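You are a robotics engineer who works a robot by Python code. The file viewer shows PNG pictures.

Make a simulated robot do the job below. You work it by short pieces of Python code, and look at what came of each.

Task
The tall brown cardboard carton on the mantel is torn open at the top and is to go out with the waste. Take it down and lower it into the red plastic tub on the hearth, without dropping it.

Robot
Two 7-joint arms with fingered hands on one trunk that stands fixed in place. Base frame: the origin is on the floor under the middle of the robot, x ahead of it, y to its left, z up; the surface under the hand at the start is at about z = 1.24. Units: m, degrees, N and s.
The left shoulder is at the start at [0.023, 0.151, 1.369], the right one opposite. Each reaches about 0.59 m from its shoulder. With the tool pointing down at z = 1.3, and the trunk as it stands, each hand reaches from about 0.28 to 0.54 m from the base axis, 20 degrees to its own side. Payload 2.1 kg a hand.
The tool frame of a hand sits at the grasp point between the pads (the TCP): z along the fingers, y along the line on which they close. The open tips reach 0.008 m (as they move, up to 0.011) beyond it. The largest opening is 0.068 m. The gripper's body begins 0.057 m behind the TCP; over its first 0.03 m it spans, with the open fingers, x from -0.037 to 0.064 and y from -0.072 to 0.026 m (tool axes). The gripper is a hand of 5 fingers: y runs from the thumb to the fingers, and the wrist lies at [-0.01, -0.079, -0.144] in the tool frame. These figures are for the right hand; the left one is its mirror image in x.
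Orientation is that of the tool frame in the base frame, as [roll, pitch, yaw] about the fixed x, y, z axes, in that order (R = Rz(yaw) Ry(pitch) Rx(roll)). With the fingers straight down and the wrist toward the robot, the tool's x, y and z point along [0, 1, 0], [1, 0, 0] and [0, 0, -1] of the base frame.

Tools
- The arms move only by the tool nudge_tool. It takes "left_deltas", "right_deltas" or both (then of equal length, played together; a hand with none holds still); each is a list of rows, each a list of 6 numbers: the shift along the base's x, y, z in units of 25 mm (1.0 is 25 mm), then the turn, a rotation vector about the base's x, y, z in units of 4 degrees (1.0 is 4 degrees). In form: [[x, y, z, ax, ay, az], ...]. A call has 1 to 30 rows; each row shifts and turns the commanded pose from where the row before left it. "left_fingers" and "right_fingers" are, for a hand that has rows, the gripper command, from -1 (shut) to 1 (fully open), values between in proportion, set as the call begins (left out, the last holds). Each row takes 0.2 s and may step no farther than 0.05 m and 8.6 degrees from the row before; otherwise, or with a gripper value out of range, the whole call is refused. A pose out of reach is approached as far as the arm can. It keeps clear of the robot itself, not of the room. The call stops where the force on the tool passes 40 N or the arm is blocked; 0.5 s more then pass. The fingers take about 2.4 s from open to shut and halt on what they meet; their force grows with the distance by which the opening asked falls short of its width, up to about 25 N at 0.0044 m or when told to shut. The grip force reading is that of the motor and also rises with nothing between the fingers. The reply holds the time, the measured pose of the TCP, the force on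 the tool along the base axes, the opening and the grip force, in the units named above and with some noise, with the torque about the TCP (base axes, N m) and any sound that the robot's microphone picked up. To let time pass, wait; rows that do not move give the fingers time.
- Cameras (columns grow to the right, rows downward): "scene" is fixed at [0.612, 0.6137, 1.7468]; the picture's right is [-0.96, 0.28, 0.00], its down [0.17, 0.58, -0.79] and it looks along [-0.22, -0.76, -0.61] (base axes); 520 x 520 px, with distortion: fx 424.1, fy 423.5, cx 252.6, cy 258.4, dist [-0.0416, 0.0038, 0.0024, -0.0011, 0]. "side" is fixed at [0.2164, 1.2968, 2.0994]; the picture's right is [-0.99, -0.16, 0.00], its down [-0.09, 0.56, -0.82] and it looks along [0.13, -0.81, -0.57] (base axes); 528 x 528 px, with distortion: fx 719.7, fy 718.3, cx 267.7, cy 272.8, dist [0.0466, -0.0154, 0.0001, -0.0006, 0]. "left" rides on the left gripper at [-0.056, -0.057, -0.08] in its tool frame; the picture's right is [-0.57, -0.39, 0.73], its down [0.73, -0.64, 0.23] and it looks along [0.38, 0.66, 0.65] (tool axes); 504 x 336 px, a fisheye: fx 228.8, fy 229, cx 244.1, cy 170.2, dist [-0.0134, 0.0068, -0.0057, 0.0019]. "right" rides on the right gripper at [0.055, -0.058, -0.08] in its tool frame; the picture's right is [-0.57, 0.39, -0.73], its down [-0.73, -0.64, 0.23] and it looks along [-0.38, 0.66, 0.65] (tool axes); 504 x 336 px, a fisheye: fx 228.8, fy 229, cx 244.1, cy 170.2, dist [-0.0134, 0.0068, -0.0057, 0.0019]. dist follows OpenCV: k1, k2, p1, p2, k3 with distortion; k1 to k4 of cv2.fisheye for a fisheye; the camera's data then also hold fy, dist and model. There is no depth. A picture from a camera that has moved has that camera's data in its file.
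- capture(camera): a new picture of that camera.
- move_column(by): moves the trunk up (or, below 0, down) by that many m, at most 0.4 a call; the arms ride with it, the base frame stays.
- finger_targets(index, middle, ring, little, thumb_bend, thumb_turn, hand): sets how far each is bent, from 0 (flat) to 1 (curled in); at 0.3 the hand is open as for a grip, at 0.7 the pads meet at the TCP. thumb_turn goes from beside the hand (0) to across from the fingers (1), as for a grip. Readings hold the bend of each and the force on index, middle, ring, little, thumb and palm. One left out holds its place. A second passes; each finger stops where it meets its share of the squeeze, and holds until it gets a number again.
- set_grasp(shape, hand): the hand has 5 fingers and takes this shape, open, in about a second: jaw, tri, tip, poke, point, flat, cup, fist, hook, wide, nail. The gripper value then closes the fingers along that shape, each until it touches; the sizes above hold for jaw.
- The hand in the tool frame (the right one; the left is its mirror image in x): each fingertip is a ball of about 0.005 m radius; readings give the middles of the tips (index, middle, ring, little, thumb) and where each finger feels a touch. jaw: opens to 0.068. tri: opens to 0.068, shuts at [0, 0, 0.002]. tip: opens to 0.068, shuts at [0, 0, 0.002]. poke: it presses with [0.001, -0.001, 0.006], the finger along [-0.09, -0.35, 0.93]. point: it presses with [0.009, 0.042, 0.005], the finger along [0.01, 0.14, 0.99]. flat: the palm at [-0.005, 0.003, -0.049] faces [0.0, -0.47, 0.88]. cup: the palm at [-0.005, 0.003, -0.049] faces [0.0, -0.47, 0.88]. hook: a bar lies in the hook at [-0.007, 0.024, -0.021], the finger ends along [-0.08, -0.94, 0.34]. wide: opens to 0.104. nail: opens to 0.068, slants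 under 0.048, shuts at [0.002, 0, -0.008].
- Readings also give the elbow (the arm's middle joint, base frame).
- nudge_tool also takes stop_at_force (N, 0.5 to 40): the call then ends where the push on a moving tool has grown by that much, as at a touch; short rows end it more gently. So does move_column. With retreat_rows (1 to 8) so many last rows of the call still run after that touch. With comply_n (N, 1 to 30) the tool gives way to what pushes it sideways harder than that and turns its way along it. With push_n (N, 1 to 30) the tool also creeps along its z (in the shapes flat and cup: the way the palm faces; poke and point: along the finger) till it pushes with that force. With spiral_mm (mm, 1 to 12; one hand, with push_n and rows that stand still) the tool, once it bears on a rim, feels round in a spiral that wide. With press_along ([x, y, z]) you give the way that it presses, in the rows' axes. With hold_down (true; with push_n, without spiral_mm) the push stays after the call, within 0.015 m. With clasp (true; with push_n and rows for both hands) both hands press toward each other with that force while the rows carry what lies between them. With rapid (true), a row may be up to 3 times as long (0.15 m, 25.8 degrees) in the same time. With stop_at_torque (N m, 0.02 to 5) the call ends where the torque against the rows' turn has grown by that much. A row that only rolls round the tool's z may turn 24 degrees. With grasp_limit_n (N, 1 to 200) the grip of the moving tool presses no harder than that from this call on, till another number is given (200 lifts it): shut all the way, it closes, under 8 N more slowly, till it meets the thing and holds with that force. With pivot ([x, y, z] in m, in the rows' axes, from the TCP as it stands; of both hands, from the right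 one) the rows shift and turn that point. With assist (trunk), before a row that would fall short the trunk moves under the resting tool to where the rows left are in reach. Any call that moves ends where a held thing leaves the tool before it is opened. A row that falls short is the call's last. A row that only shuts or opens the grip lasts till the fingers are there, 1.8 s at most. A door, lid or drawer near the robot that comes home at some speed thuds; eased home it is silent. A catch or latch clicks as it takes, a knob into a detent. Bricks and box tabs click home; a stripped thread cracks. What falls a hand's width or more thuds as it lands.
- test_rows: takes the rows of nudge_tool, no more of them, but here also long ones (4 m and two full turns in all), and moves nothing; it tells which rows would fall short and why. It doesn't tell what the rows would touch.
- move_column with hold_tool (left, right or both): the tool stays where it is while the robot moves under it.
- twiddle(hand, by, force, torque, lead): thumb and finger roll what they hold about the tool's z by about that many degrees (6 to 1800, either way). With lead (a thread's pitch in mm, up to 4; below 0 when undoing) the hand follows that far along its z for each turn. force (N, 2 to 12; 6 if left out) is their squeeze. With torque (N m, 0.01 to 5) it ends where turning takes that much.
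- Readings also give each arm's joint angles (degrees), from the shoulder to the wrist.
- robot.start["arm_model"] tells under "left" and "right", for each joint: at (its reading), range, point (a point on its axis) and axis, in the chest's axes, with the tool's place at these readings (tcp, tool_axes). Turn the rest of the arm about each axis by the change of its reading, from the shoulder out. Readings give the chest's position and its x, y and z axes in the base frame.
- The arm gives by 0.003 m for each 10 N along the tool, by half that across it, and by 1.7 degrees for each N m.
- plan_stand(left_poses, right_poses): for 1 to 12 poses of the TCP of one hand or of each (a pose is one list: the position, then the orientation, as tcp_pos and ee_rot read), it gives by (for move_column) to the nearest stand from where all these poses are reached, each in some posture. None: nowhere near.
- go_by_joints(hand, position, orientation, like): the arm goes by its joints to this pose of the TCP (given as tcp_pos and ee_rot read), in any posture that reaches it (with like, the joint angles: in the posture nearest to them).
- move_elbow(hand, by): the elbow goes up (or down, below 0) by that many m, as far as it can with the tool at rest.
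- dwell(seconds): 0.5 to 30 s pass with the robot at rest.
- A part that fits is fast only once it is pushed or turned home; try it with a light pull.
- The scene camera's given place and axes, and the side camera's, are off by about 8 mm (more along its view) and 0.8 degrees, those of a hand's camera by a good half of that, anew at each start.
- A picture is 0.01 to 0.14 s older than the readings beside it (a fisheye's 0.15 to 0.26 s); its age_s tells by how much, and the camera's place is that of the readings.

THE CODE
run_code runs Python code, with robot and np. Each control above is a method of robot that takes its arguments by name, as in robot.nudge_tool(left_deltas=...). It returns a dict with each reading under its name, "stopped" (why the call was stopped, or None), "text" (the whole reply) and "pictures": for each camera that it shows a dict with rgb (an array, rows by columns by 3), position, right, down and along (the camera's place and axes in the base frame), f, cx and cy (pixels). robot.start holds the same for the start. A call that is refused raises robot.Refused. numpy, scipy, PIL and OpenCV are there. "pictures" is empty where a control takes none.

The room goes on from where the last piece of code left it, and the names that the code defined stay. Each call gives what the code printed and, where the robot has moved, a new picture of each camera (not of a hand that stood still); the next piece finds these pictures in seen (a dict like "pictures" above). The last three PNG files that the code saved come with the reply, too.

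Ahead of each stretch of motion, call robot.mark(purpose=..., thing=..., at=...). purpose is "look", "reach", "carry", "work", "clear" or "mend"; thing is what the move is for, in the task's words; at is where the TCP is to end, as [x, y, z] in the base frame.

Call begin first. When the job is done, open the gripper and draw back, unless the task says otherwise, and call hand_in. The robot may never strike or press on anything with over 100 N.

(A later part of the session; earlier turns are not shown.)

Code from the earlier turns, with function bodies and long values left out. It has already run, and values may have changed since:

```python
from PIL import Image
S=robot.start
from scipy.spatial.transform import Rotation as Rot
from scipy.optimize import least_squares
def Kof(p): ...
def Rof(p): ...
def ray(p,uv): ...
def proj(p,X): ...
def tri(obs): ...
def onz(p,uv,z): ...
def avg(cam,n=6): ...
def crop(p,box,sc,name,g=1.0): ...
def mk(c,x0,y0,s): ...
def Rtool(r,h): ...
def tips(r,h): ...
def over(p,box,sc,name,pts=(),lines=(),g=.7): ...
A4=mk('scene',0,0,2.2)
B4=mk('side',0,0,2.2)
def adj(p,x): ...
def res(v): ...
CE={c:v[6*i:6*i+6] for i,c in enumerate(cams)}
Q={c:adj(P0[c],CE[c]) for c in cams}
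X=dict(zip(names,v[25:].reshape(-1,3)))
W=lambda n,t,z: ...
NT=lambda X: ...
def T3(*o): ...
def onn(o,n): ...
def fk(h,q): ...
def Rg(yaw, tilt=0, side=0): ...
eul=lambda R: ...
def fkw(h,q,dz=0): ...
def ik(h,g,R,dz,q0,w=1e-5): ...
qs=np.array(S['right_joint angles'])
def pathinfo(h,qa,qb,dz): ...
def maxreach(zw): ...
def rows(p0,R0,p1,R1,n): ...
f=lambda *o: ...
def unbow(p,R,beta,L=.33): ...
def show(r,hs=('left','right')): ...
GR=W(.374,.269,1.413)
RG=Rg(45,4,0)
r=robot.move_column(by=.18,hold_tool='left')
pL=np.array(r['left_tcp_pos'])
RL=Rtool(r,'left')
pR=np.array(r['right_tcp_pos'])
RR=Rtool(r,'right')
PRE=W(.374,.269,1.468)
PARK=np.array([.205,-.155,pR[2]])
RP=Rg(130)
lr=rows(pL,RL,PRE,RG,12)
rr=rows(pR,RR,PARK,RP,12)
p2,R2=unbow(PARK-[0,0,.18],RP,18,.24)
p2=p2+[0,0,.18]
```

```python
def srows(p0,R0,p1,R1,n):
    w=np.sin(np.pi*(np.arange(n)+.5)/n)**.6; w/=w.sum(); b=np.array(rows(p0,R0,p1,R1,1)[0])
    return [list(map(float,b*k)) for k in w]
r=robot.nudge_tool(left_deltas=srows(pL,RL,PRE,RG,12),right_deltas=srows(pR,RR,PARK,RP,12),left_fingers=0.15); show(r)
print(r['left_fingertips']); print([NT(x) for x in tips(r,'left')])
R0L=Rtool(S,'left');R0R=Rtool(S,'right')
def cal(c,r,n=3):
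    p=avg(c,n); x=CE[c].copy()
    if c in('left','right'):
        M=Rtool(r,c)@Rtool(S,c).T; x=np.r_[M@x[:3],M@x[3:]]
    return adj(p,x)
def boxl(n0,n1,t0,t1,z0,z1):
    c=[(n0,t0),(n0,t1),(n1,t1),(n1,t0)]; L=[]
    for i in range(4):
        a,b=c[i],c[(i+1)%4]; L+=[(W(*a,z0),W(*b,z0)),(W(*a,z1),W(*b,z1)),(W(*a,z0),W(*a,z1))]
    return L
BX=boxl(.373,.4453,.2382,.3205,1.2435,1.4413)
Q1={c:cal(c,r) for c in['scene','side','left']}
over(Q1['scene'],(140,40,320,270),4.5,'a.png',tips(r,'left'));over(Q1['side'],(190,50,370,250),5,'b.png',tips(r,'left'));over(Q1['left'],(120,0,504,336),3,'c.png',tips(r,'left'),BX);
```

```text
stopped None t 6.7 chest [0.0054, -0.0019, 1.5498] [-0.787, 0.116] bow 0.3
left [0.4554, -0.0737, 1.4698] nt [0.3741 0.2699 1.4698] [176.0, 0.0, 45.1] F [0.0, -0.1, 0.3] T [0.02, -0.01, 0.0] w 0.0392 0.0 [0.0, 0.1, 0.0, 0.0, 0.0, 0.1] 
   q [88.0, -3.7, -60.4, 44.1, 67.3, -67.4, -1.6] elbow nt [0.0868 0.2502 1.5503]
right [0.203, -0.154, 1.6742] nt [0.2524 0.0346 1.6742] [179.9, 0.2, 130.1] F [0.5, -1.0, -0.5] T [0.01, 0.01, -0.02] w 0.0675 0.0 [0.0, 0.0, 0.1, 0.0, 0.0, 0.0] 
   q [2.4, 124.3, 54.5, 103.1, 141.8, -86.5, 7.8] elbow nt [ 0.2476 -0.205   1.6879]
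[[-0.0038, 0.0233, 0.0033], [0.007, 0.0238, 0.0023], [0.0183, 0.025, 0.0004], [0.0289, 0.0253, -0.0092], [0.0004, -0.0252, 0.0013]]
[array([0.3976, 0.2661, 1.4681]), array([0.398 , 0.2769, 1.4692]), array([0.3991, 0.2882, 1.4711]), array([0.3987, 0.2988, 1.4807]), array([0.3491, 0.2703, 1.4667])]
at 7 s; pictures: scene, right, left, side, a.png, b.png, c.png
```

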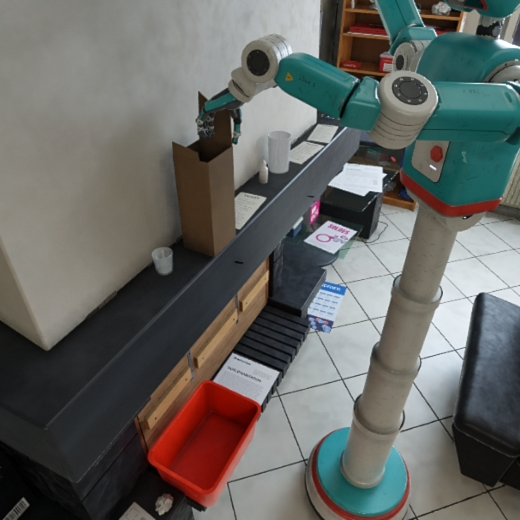

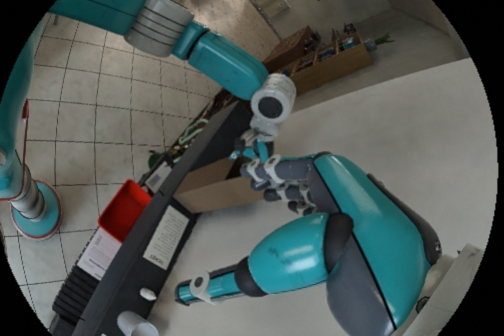

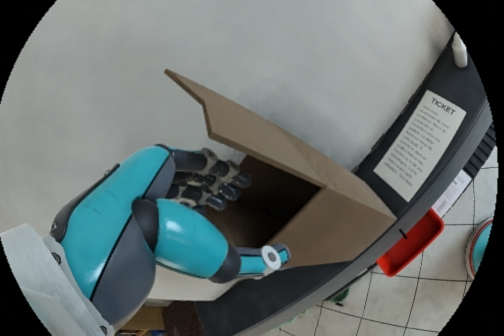

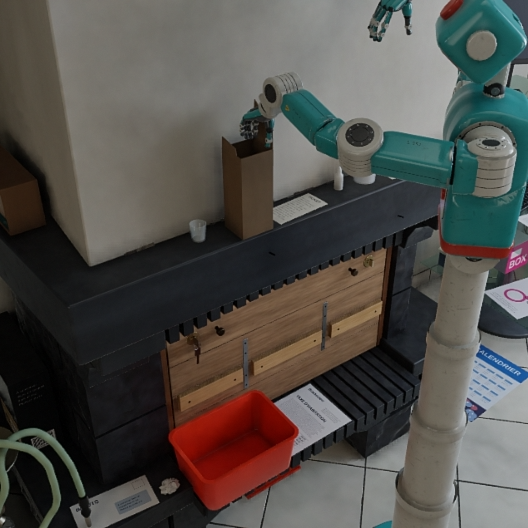

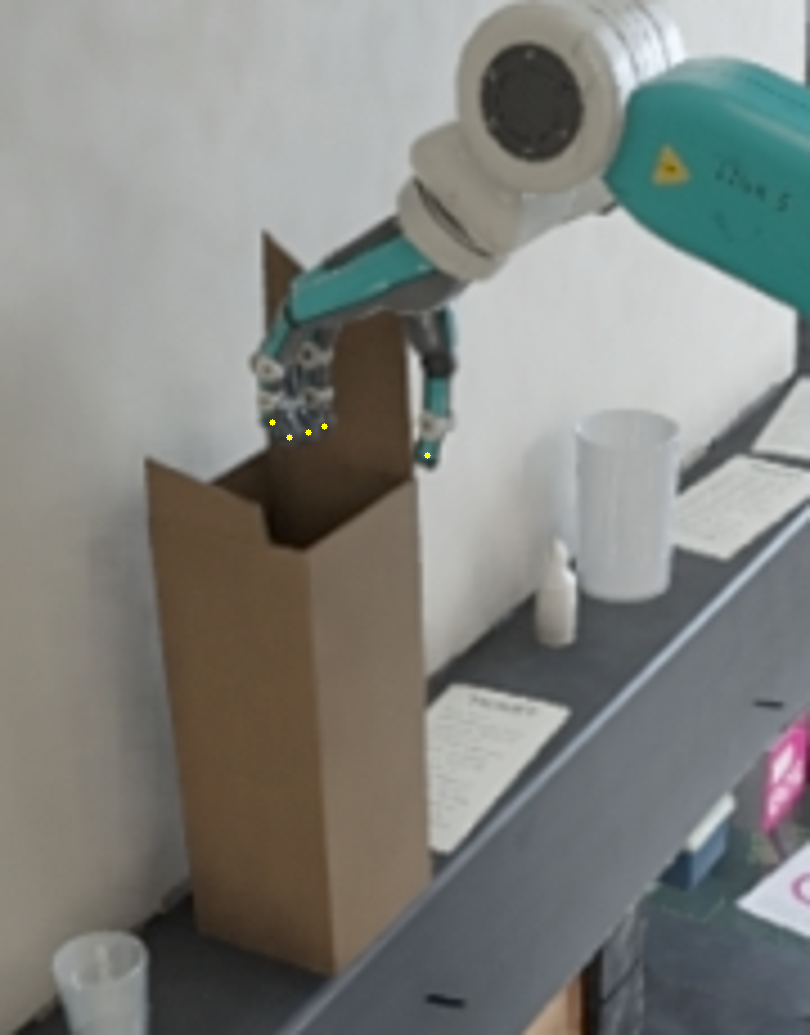

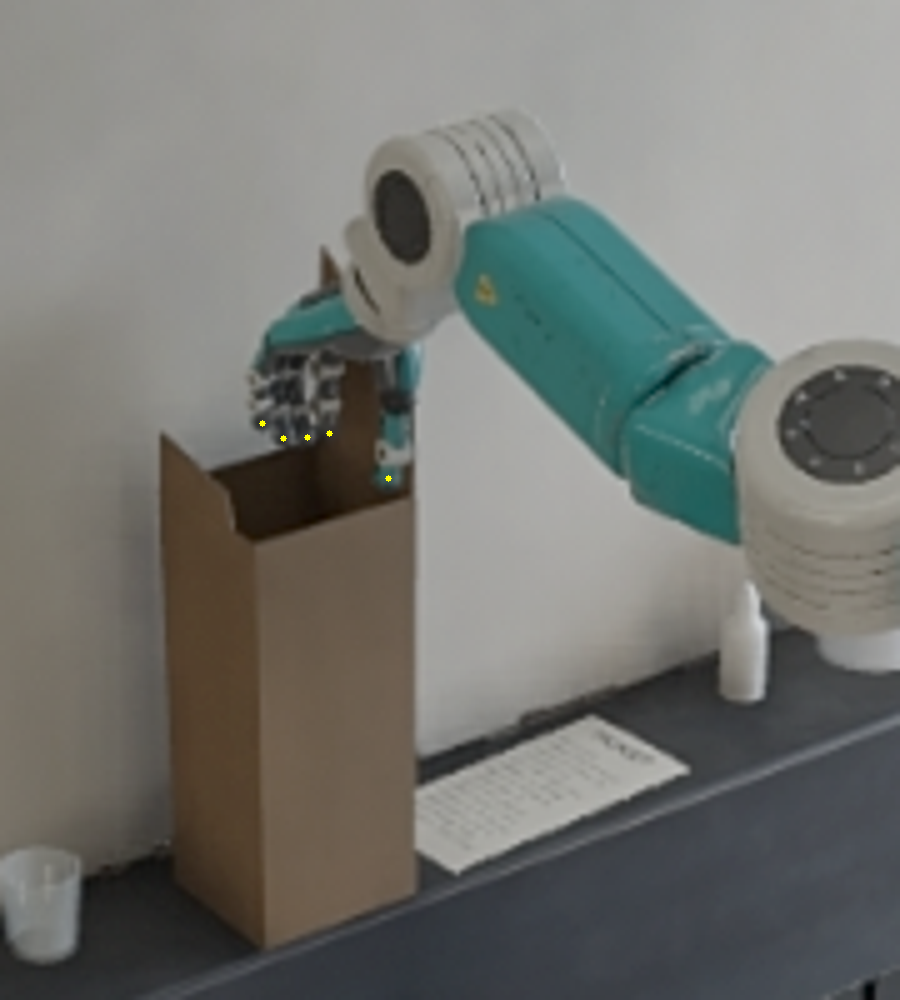

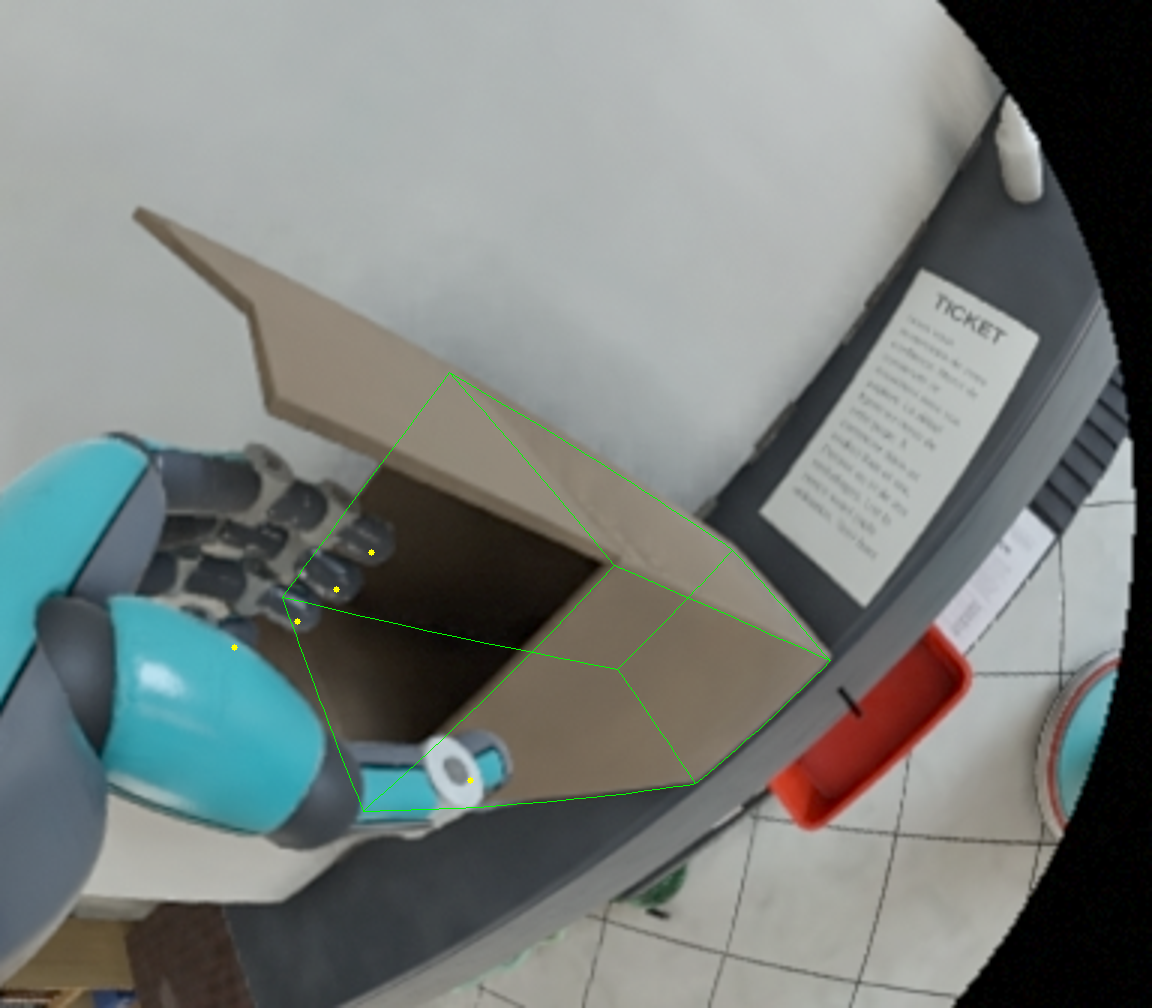

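```python
cur=lambda r:(np.array(r['left_tcp_pos']),Rtool(r,'left'))
Z=[[0.]*6]
r=robot.nudge_tool(left_deltas=rows(PRE,RG,GR+[0,0,-.001],RG,8),stop_at_force=3); show(r,['left'])
if r['stopped'] is None and abs(r['left_tcp_pos'][2]-GR[2])<.004:
    r=robot.nudge_tool(left_deltas=Z*3,left_fingers=-1,grasp_limit_n=15); show(r,['left']); print(r['text'])
Q1={c:cal(c,r) for c in['scene','side','left']}
over(Q1['scene'],(140,40,320,270),4.5,'a.png',tips(r,'left'),BX);over(Q1['side'],(190,50,370,250),5,'b.png',tips(r,'left'),BX);over(Q1['left'],(120,0,504,336),3,'c.png',tips(r,'left'),BX);
```

```text
stopped None t 9.5 chest [0.0051, -0.0023, 1.5494] [-0.787, 0.116] bow 0.3
left [0.4552, -0.0737, 1.4126] nt [0.374  0.2698 1.4126] [176.0, 0.0, 45.1] F [0.7, -0.4, -0.3] T [-0.03, 0.02, 0.03] w 0.0392 0.0 [0.0, 0.0, 0.1, 0.0, 0.1, 0.0] 
   q [82.6, -0.2, -71.4, 48.6, 70.8, -57.5, 1.5] elbow nt [0.0786 0.2563 1.5318]
stopped None t 12.1 chest [0.0051, -0.0023, 1.5494] [-0.787, 0.116] bow 0.3
left [0.4577, -0.0744, 1.412] nt [0.3763 0.271  1.412 ] [176.0, 0.1, 45.1] F [-0.2, 0.1, -0.2] T [-0.05, 0.02, -0.02] w 0.0 15.2 [10.8, 2.0, 1.9, 0.1, 14.7, 0.1] 
   q [82.7, -0.5, -71.3, 48.0, 70.9, -57.5, 1.1] elbow nt [0.0791 0.2572 1.5302]
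time_s: 12.1
left_tcp_pos: [0.4577, -0.0744, 1.412]
left_ee_rot: [176.0, 0.1, 45.1]
left_force: [-0.2, 0.1, -0.2]
left_mean force: [-0.14, -0.19, 0.02]
left_torque: [-0.05, 0.02, -0.02]
left_width: 0.0
left_grip_force: 15.2
left_shape: jaw
left_bend: [0.7, 0.72, 0.72, 0.72, 0.69, 1.0]
left_finger forces: [10.8, 2.0, 1.9, 0.1, 14.7, 0.1]
left_fingertips: [[-0.0034, 0.0021, 0.0032], [0.0076, 0.0015, 0.0013], [0.0193, -0.0019, -0.0003], [0.027, -0.0018, -0.0082], [-0.0011, -0.0063, 0.002]]
left_touch: [[-0.0049, -0.0001, 0.0033], [0.0067, -0.0017, 0.0003], [0.0185, -0.0052, 0.0004], -, [-0.0016, -0.0037, 0.0018]]
left_joint angles: [82.7, -0.5, -71.3, 48.0, 70.9, -57.5, 1.1]
left_elbow: [0.2378, 0.1259, 1.5302]
right_tcp_pos: [0.2031, -0.1542, 1.6742]
right_ee_rot: [179.9, 0.2, 130.1]
right_force: [-0.5, -0.7, 0.4]
right_mean force: [-0.02, -0.11, 0.01]
right_torque: [-0.01, -0.03, 0.02]
right_width: 0.0675
right_grip_force: 0.0
right_shape: jaw
right_bend: [0.3, 0.3, 0.3, 0.3, 0.3, 0.97]
right_finger forces: [0.0, 0.1, 0.0, 0.0, 0.0, 0.0]
right_fingertips: [[0.0045, 0.0382, 0.0017], [-0.0066, 0.0398, 0.0034], [-0.0182, 0.0396, 0.0004], [-0.0283, 0.0371, -0.0124], [-0.0006, -0.0393, 0.0022]]
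right_joint angles: [2.4, 124.2, 54.5, 103.3, 141.7, -86.4, 7.8]
right_elbow: [0.0301, -0.32, 1.6879]
left joints allow a turn about the tool's z of: [10.0, -60.0]
trunk travel left (down, up): [-0.787, 0.116]
chest position: [0.0051, -0.0023, 1.5494]
chest axes: [[1.0, 0.0, -0.0045], [0.0, 1.0, 0.0016], [0.0045, -0.0016, 1.0]]
at 12 s; pictures: scene, left, side, a.png, b.png, c.png
```

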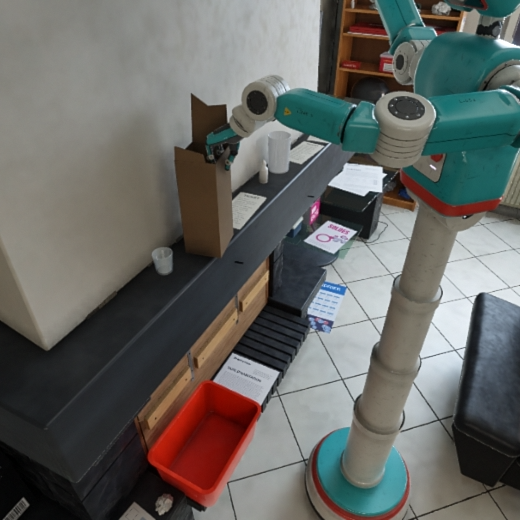

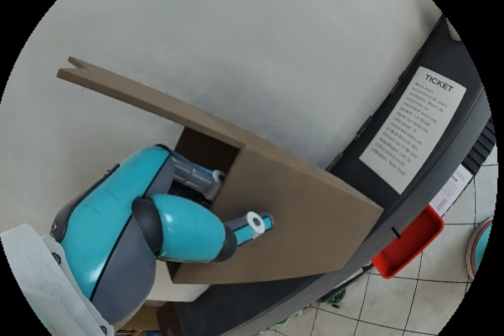

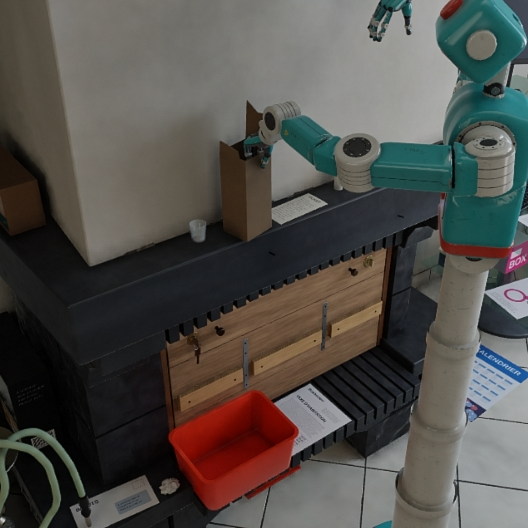

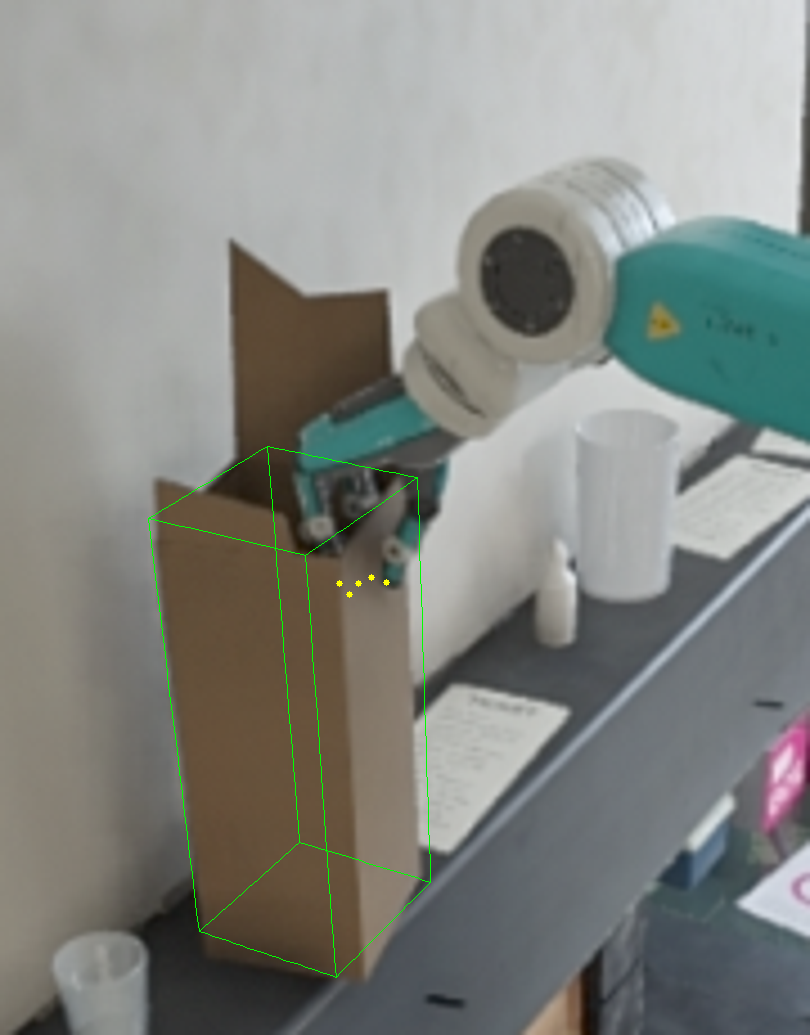

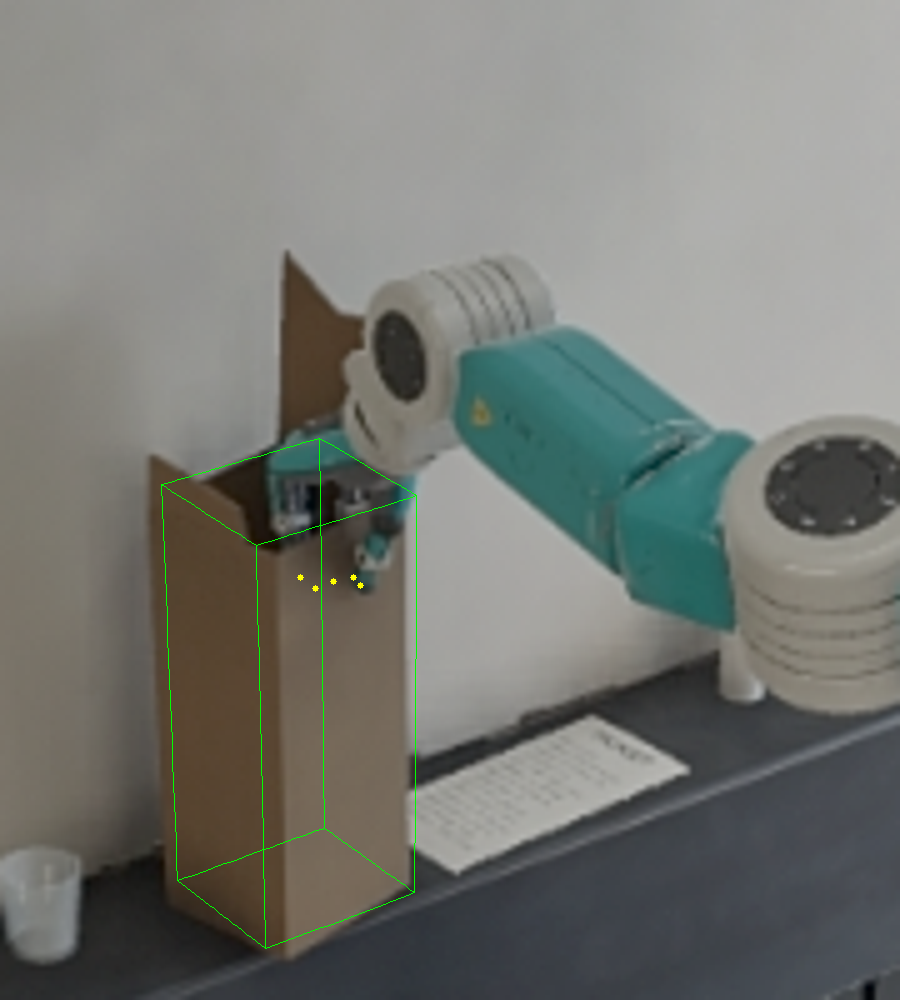

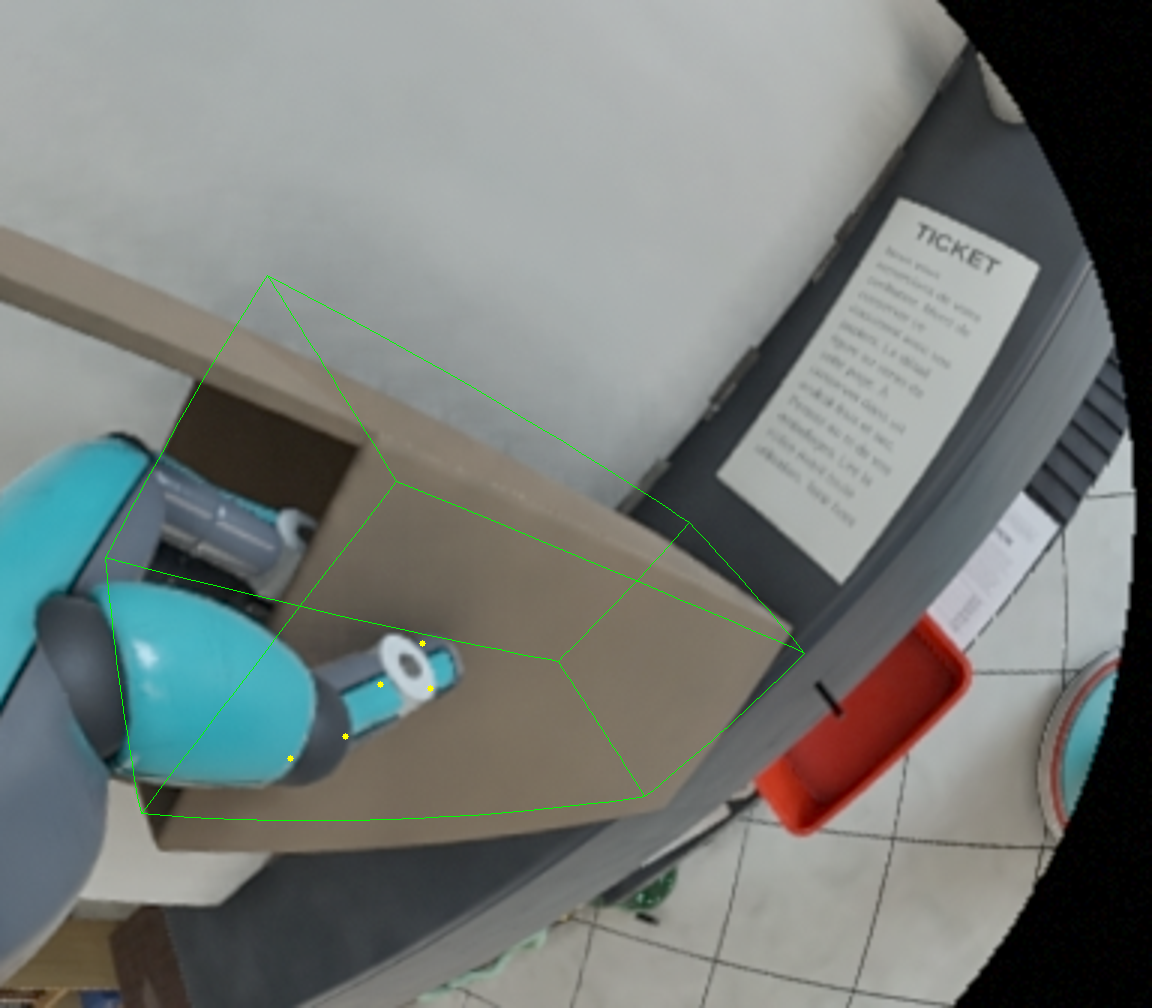

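```python
robot.mark(purpose='carry',thing='tall brown cardboard carton',at=list(map(float,W(.41,.29,.576))))
r=robot.nudge_tool(left_deltas=[[0,0,.15,0,0,0],[-.03,.03,.3,0,0,0],[-.06,.06,.35,0,0,0],[-.08,.08,.25,0,0,0]]); show(r,['left']); print(r['left_touch'])
Q1={c:cal(c,r) for c in['scene','side','left']}
over(Q1['scene'],(140,40,320,270),4.5,'a.png');over(Q1['side'],(190,50,370,250),5,'b.png');over(Q1['left'],(120,0,504,336),3,'c.png');
```

```text
stopped None t 14.0 chest [0.0051, -0.0018, 1.5494] [-0.787, 0.116] bow 0.3
left [0.4483, -0.068, 1.4397] nt [0.3651 0.2689 1.4397] [176.0, 0.0, 45.1] F [0.3, 0.2, -0.4] T [0.0, 0.04, 0.02] w 0.0 14.9 [10.9, 1.9, 2.2, 0.1, 15.1, 0.0] 
   q [85.3, 3.0, -70.0, 55.1, 70.9, -62.1, 5.0] elbow nt [0.0735 0.2682 1.5392]
[[-0.0039, -0.0011, 0.0033], [0.0077, -0.0024, 0.0006], [0.0179, -0.0047, -0.0005], None, [-0.0002, -0.0042, 0.0021]]
at 14 s; pictures: scene, left, side, a.png, b.png, c.png
```

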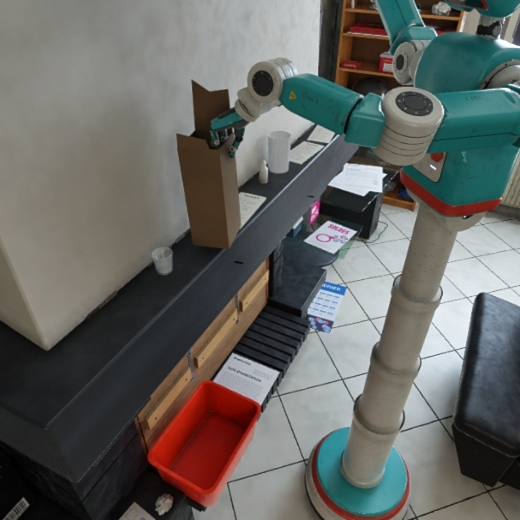

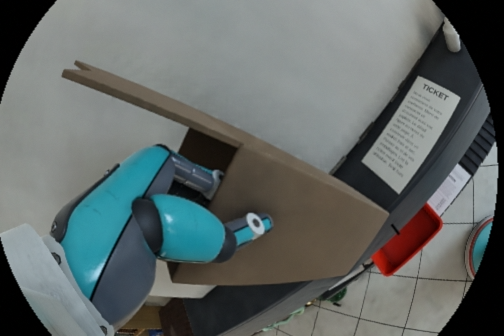

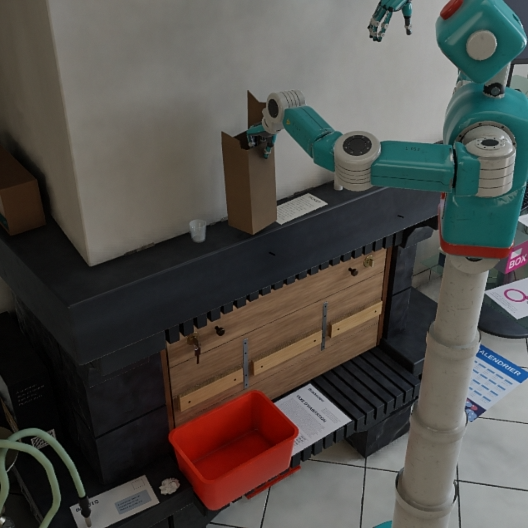

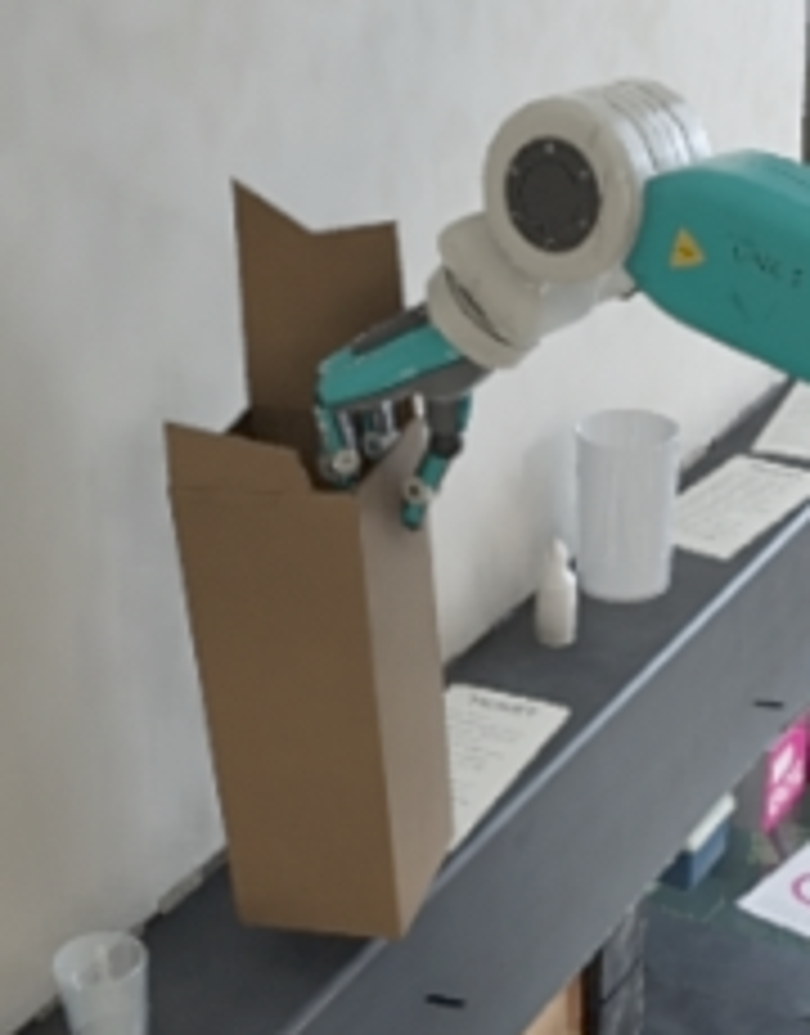

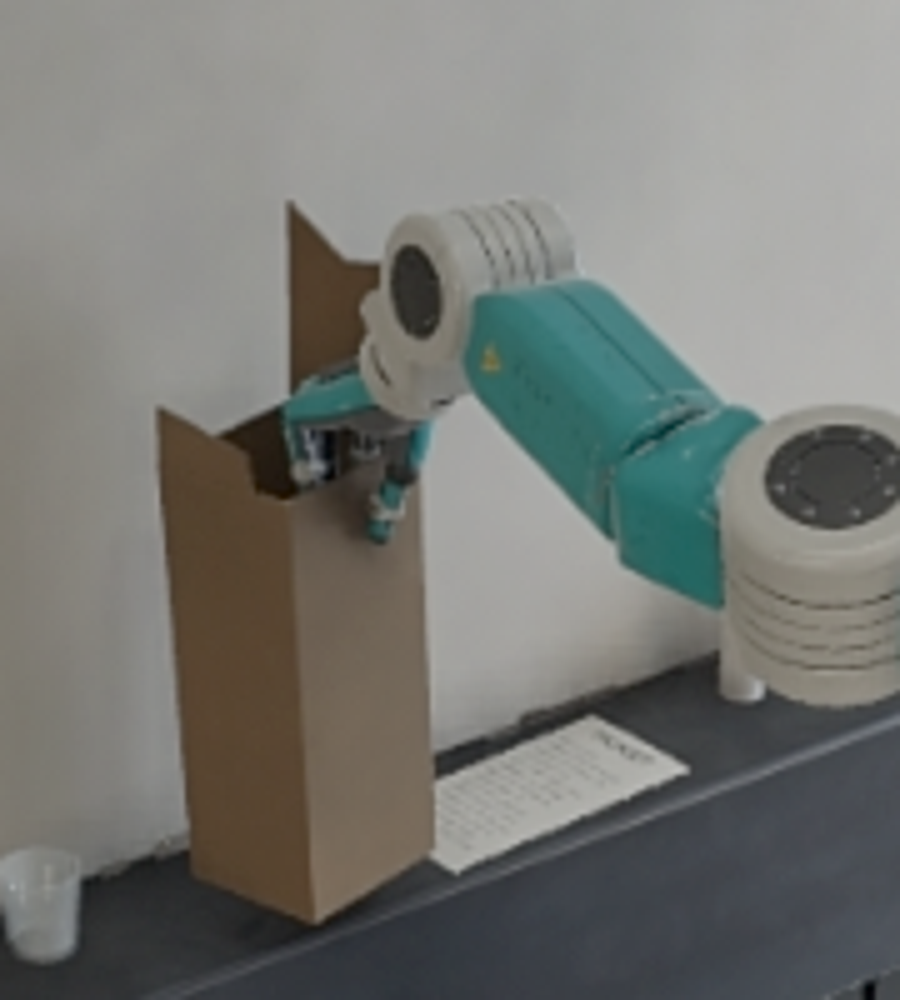

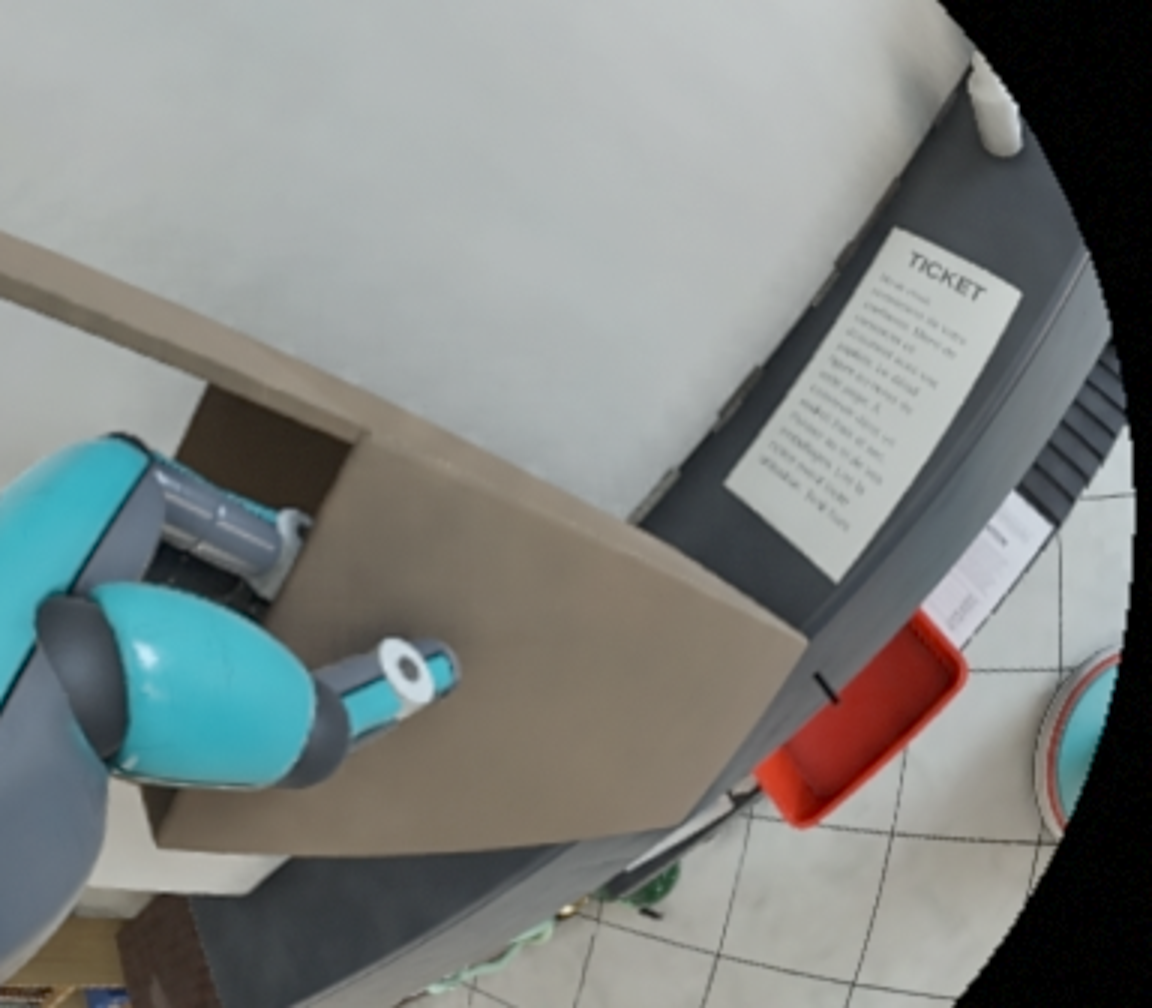

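```python
C0=W(.409,.2793,1.2435)
MP={k:X[k]-C0 for k in['FLb','FRb','BLb','FLt','FRt','BRt','flapB','flapF','flapM','LflapB','LflapM']}
MP['BRb']=W(.4453,.2382,1.2435)-C0; MP['BLt']=W(.4453,.3205,1.4413)-C0
def fitbox(Qs,ob,x0):
    def f(x):
        R=Rot.from_rotvec(x[3:]).as_matrix()
        return np.concatenate([(proj(Qs[c],x[:3]+R@MP[k])[0]-uv)/(3 if c=='left' else 1) for k,l in ob.items() for c,uv in l])
    s=least_squares(f,x0,loss='soft_l1'); R=Rot.from_rotvec(s.x[3:]).as_matrix()
    print('rms',np.sqrt(np.mean(s.fun**2)).round(2),'bottom centre',NT(s.x[:3]),'up',np.degrees(NT(R[:,2])[:2]),'yaw',np.degrees(s.x[5]).round(1))
    print({k:NT(s.x[:3]+R@MP[k]).round(3) for k in['FLb','FRb','BLb','BRb','flapB']})
    return s.x[:3],R
a=mk('scene',140,40,4.5);b=mk('side',190,50,5);c=mk('left',120,0,3)
pc,Rc=fitbox(Q1,{'FLb':[a(400,938),b(316,925),c(680,824)],'FRb':[a(453,840),b(436,849),c(806,641)],'BLb':[a(240,925),b(194,874)],'FLt':[a(357,491),b(290,501),c(160,849)],'flapB':[a(233,178),b(289,199)],'flapF':[a(396,222)],'flapM':[a(314,233),b(345,262)],'LflapB':[a(164,422),b(158,406)]},np.r_[C0,0,0,.2])
p,R=cur(r); inh=(R.T@(pc-p),R.T@Rc); Lref=Q1['left']
OUT=W(.225,.37,1.44); RO=Rg(58,6)
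lr=srows(p,R,OUT,RO,12)
p2,R2=unbow(OUT-[0,0,.18],RO,18,.24); p2=p2+[0,0,.18]
print(OUT,p2,robot.test_rows(left_deltas=lr+rows(OUT,RO,p2,R2,6))['text'])
print({k:NT(OUT+RO@(inh[0]+inh[1]@MP[k])).round(3) for k in['FLb','FRb','BLb','BRb','BRt','flapB']})
```

```text
rms 0.35 bottom centre [0.3876 0.2834 1.2682] up [2.6584 0.8089] yaw 14.3
{'FLb': array([0.343, 0.314, 1.269]), 'FRb': array([0.363, 0.234, 1.27 ]), 'BLb': array([0.412, 0.333, 1.266]), 'BRb': array([0.433, 0.253, 1.267]), 'flapB': array([0.437, 0.258, 1.556])}
[0.4207 0.1025 1.44  ] [0.3633 0.1025 1.5524] every row is in reach
left fingertips at the last pose, as now bent (base frame): [[0.364, 0.097, 1.549], [0.369, 0.108, 1.553], [0.372, 0.119, 1.554], [0.373, 0.126, 1.563], [0.359, 0.104, 1.548]]
{'FLb': array([0.199, 0.41 , 1.269]), 'FRb': array([0.236, 0.337, 1.271]), 'BLb': array([0.262, 0.444, 1.268]), 'BRb': array([0.301, 0.371, 1.269]), 'BRt': array([0.302, 0.374, 1.467]), 'flapB': array([0.293, 0.374, 1.558])}
at 14 s; pictures: scene, side
```

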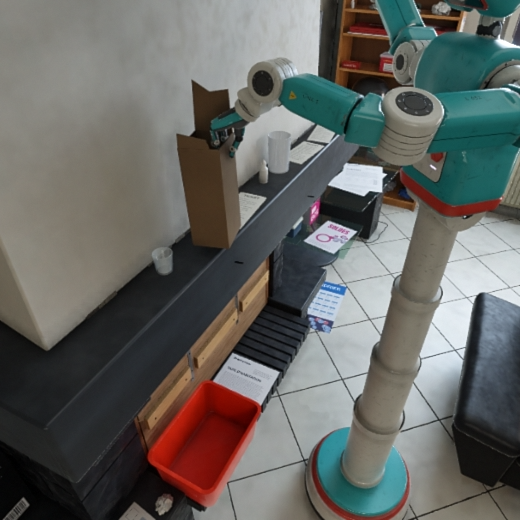

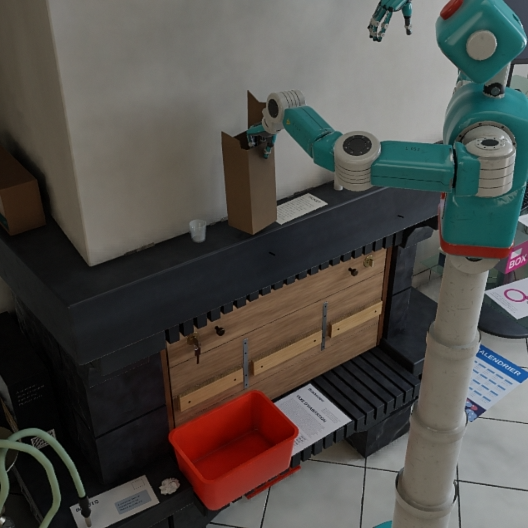

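```python
OUT=W(.235,.335,1.44); RO=Rg(56,6.5)
lr=srows(p,R,OUT,RO,12)
p2,R2=unbow(OUT-[0,0,.18],RO,14,.24); p2=p2+[0,0,.18]
t=robot.test_rows(left_deltas=lr+rows(OUT,RO,p2,R2,6))['text']; print(t)
assert t.startswith('every')
r=robot.nudge_tool(left_deltas=lr); show(r,['left'])
if r['stopped'] is None and r['left_grip_force']>10 and NT(r['left_tcp_pos'])[0]<.245:
    r=robot.move_column(by=-.36); show(r); print(r['left_touch'])
```

```text
every row is in reach
left fingertips at the last pose, as now bent (base frame): [[0.362, 0.066, 1.524], [0.367, 0.076, 1.527], [0.371, 0.087, 1.527], [0.372, 0.094, 1.537], [0.357, 0.073, 1.522]]
stopped None t 17.4 chest [0.0071, -0.0008, 1.5495] [-0.787, 0.116] bow 0.2
left [0.4047, 0.0704, 1.4396] nt [0.2364 0.3359 1.4396] [173.3, -0.1, 55.7] F [0.0, -0.5, -0.5] T [0.01, 0.02, 0.0] w 0.0 15.5 [9.8, 2.5, 2.5, 0.1, 14.9, 0.0] 
   q [78.2, 42.1, -67.5, 100.7, 67.3, -65.1, 23.1] elbow nt [-0.0596  0.3378  1.5215]
stopped None t 22.3 chest [0.0159, -0.0003, 1.1874] [-0.427, 0.476] bow 3.3
left [0.4018, 0.0701, 1.0815] nt [0.2345 0.3337 1.0815] [173.3, -0.2, 55.8] F [-0.9, 0.1, -1.0] T [-0.01, 0.03, 0.01] w 0.0 14.9 [10.1, 2.8, 3.0, 0.0, 15.8, 0.0] 
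   q [67.3, 37.2, -47.4, 105.4, 59.5, -78.4, 19.6] elbow nt [-0.0444  0.3346  1.1211]
right [0.2009, -0.1528, 1.315] nt [0.2501 0.034  1.315 ] [179.9, 0.2, 130.1] F [-0.8, -1.3, -0.3] T [0.01, -0.04, 0.0] w 0.0675 0.1 [0.1, 0.1, 0.1, 0.1, 0.0, 0.1] 
   q [11.8, 125.3, 48.6, 104.0, 145.2, -86.1, 6.2] elbow nt [ 0.2405 -0.2033  1.3271]
[[-0.0051, 0.0001, 0.0026], [0.006, -0.0027, -0.0002], [0.0188, -0.0057, 0.0001], None, [-0.0002, -0.004, 0.0022]]
at 22 s; pictures: scene, right, left, side
```

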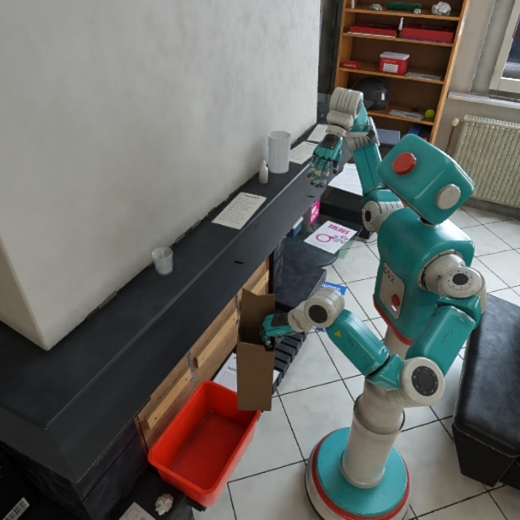

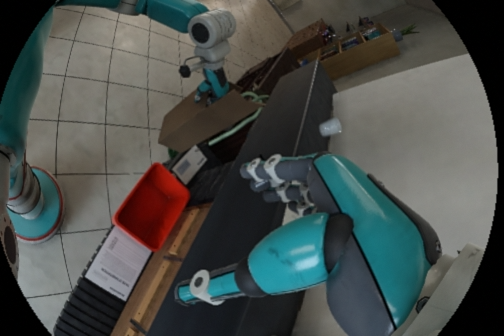

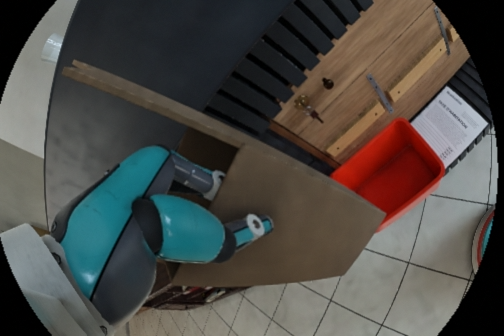

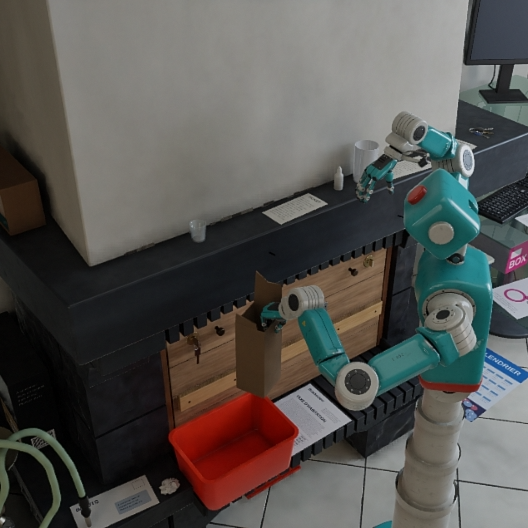

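```python
def boxw(pc,Rc):
    return [(pc+Rc@(u-C0),pc+Rc@(v-C0)) for u,v in BX]
def held(r):
    p,R=cur(r); return p+R@inh[0],R@inh[1]
Q2={c:cal(c,r) for c in['scene','side','left','right']}
i1=over(Q2['scene'],(210,270,320,430),5,None,(),boxw(*held(r)));i2=over(Q2['side'],(210,255,320,415),5,None,(),boxw(*held(r)))
Image.fromarray(np.hstack([i1,i2])).save('a.png')
over(Q2['right'],(90,40,290,300),4,'b.png',(),boxw(*held(r))+boxl(.336,.565,.157,.479,.547,.547)+boxl(.368,.533,.182,.455,.407,.407))
over(Q2['left'],(120,0,504,336),3,'c.png',(),boxw(*held(r))+boxl(.336,.565,.157,.479,.547,.547)+boxl(.368,.533,.182,.455,.407,.407));
for n,o in{'knob':[(Q['side'],B4(485,729)[1]),(Q2['left'],np.array([328.,84]))],'keys':[(Q['side'],B4(436,798)[1]),(Q2['left'],np.array([323.,122]))]}.items(): print(n,NT(tri(o)[0]),tri(o)[1])
```

```text
knob [0.5854 0.263  0.8071] [array([0.2, 0.3]), array([-0.3, -0.3])]
keys [0.5838 0.3412 0.731 ] [array([0.3, 0.5]), array([-0.4, -0.4])]
at 22 s; pictures: a.png, b.png, c.png
```

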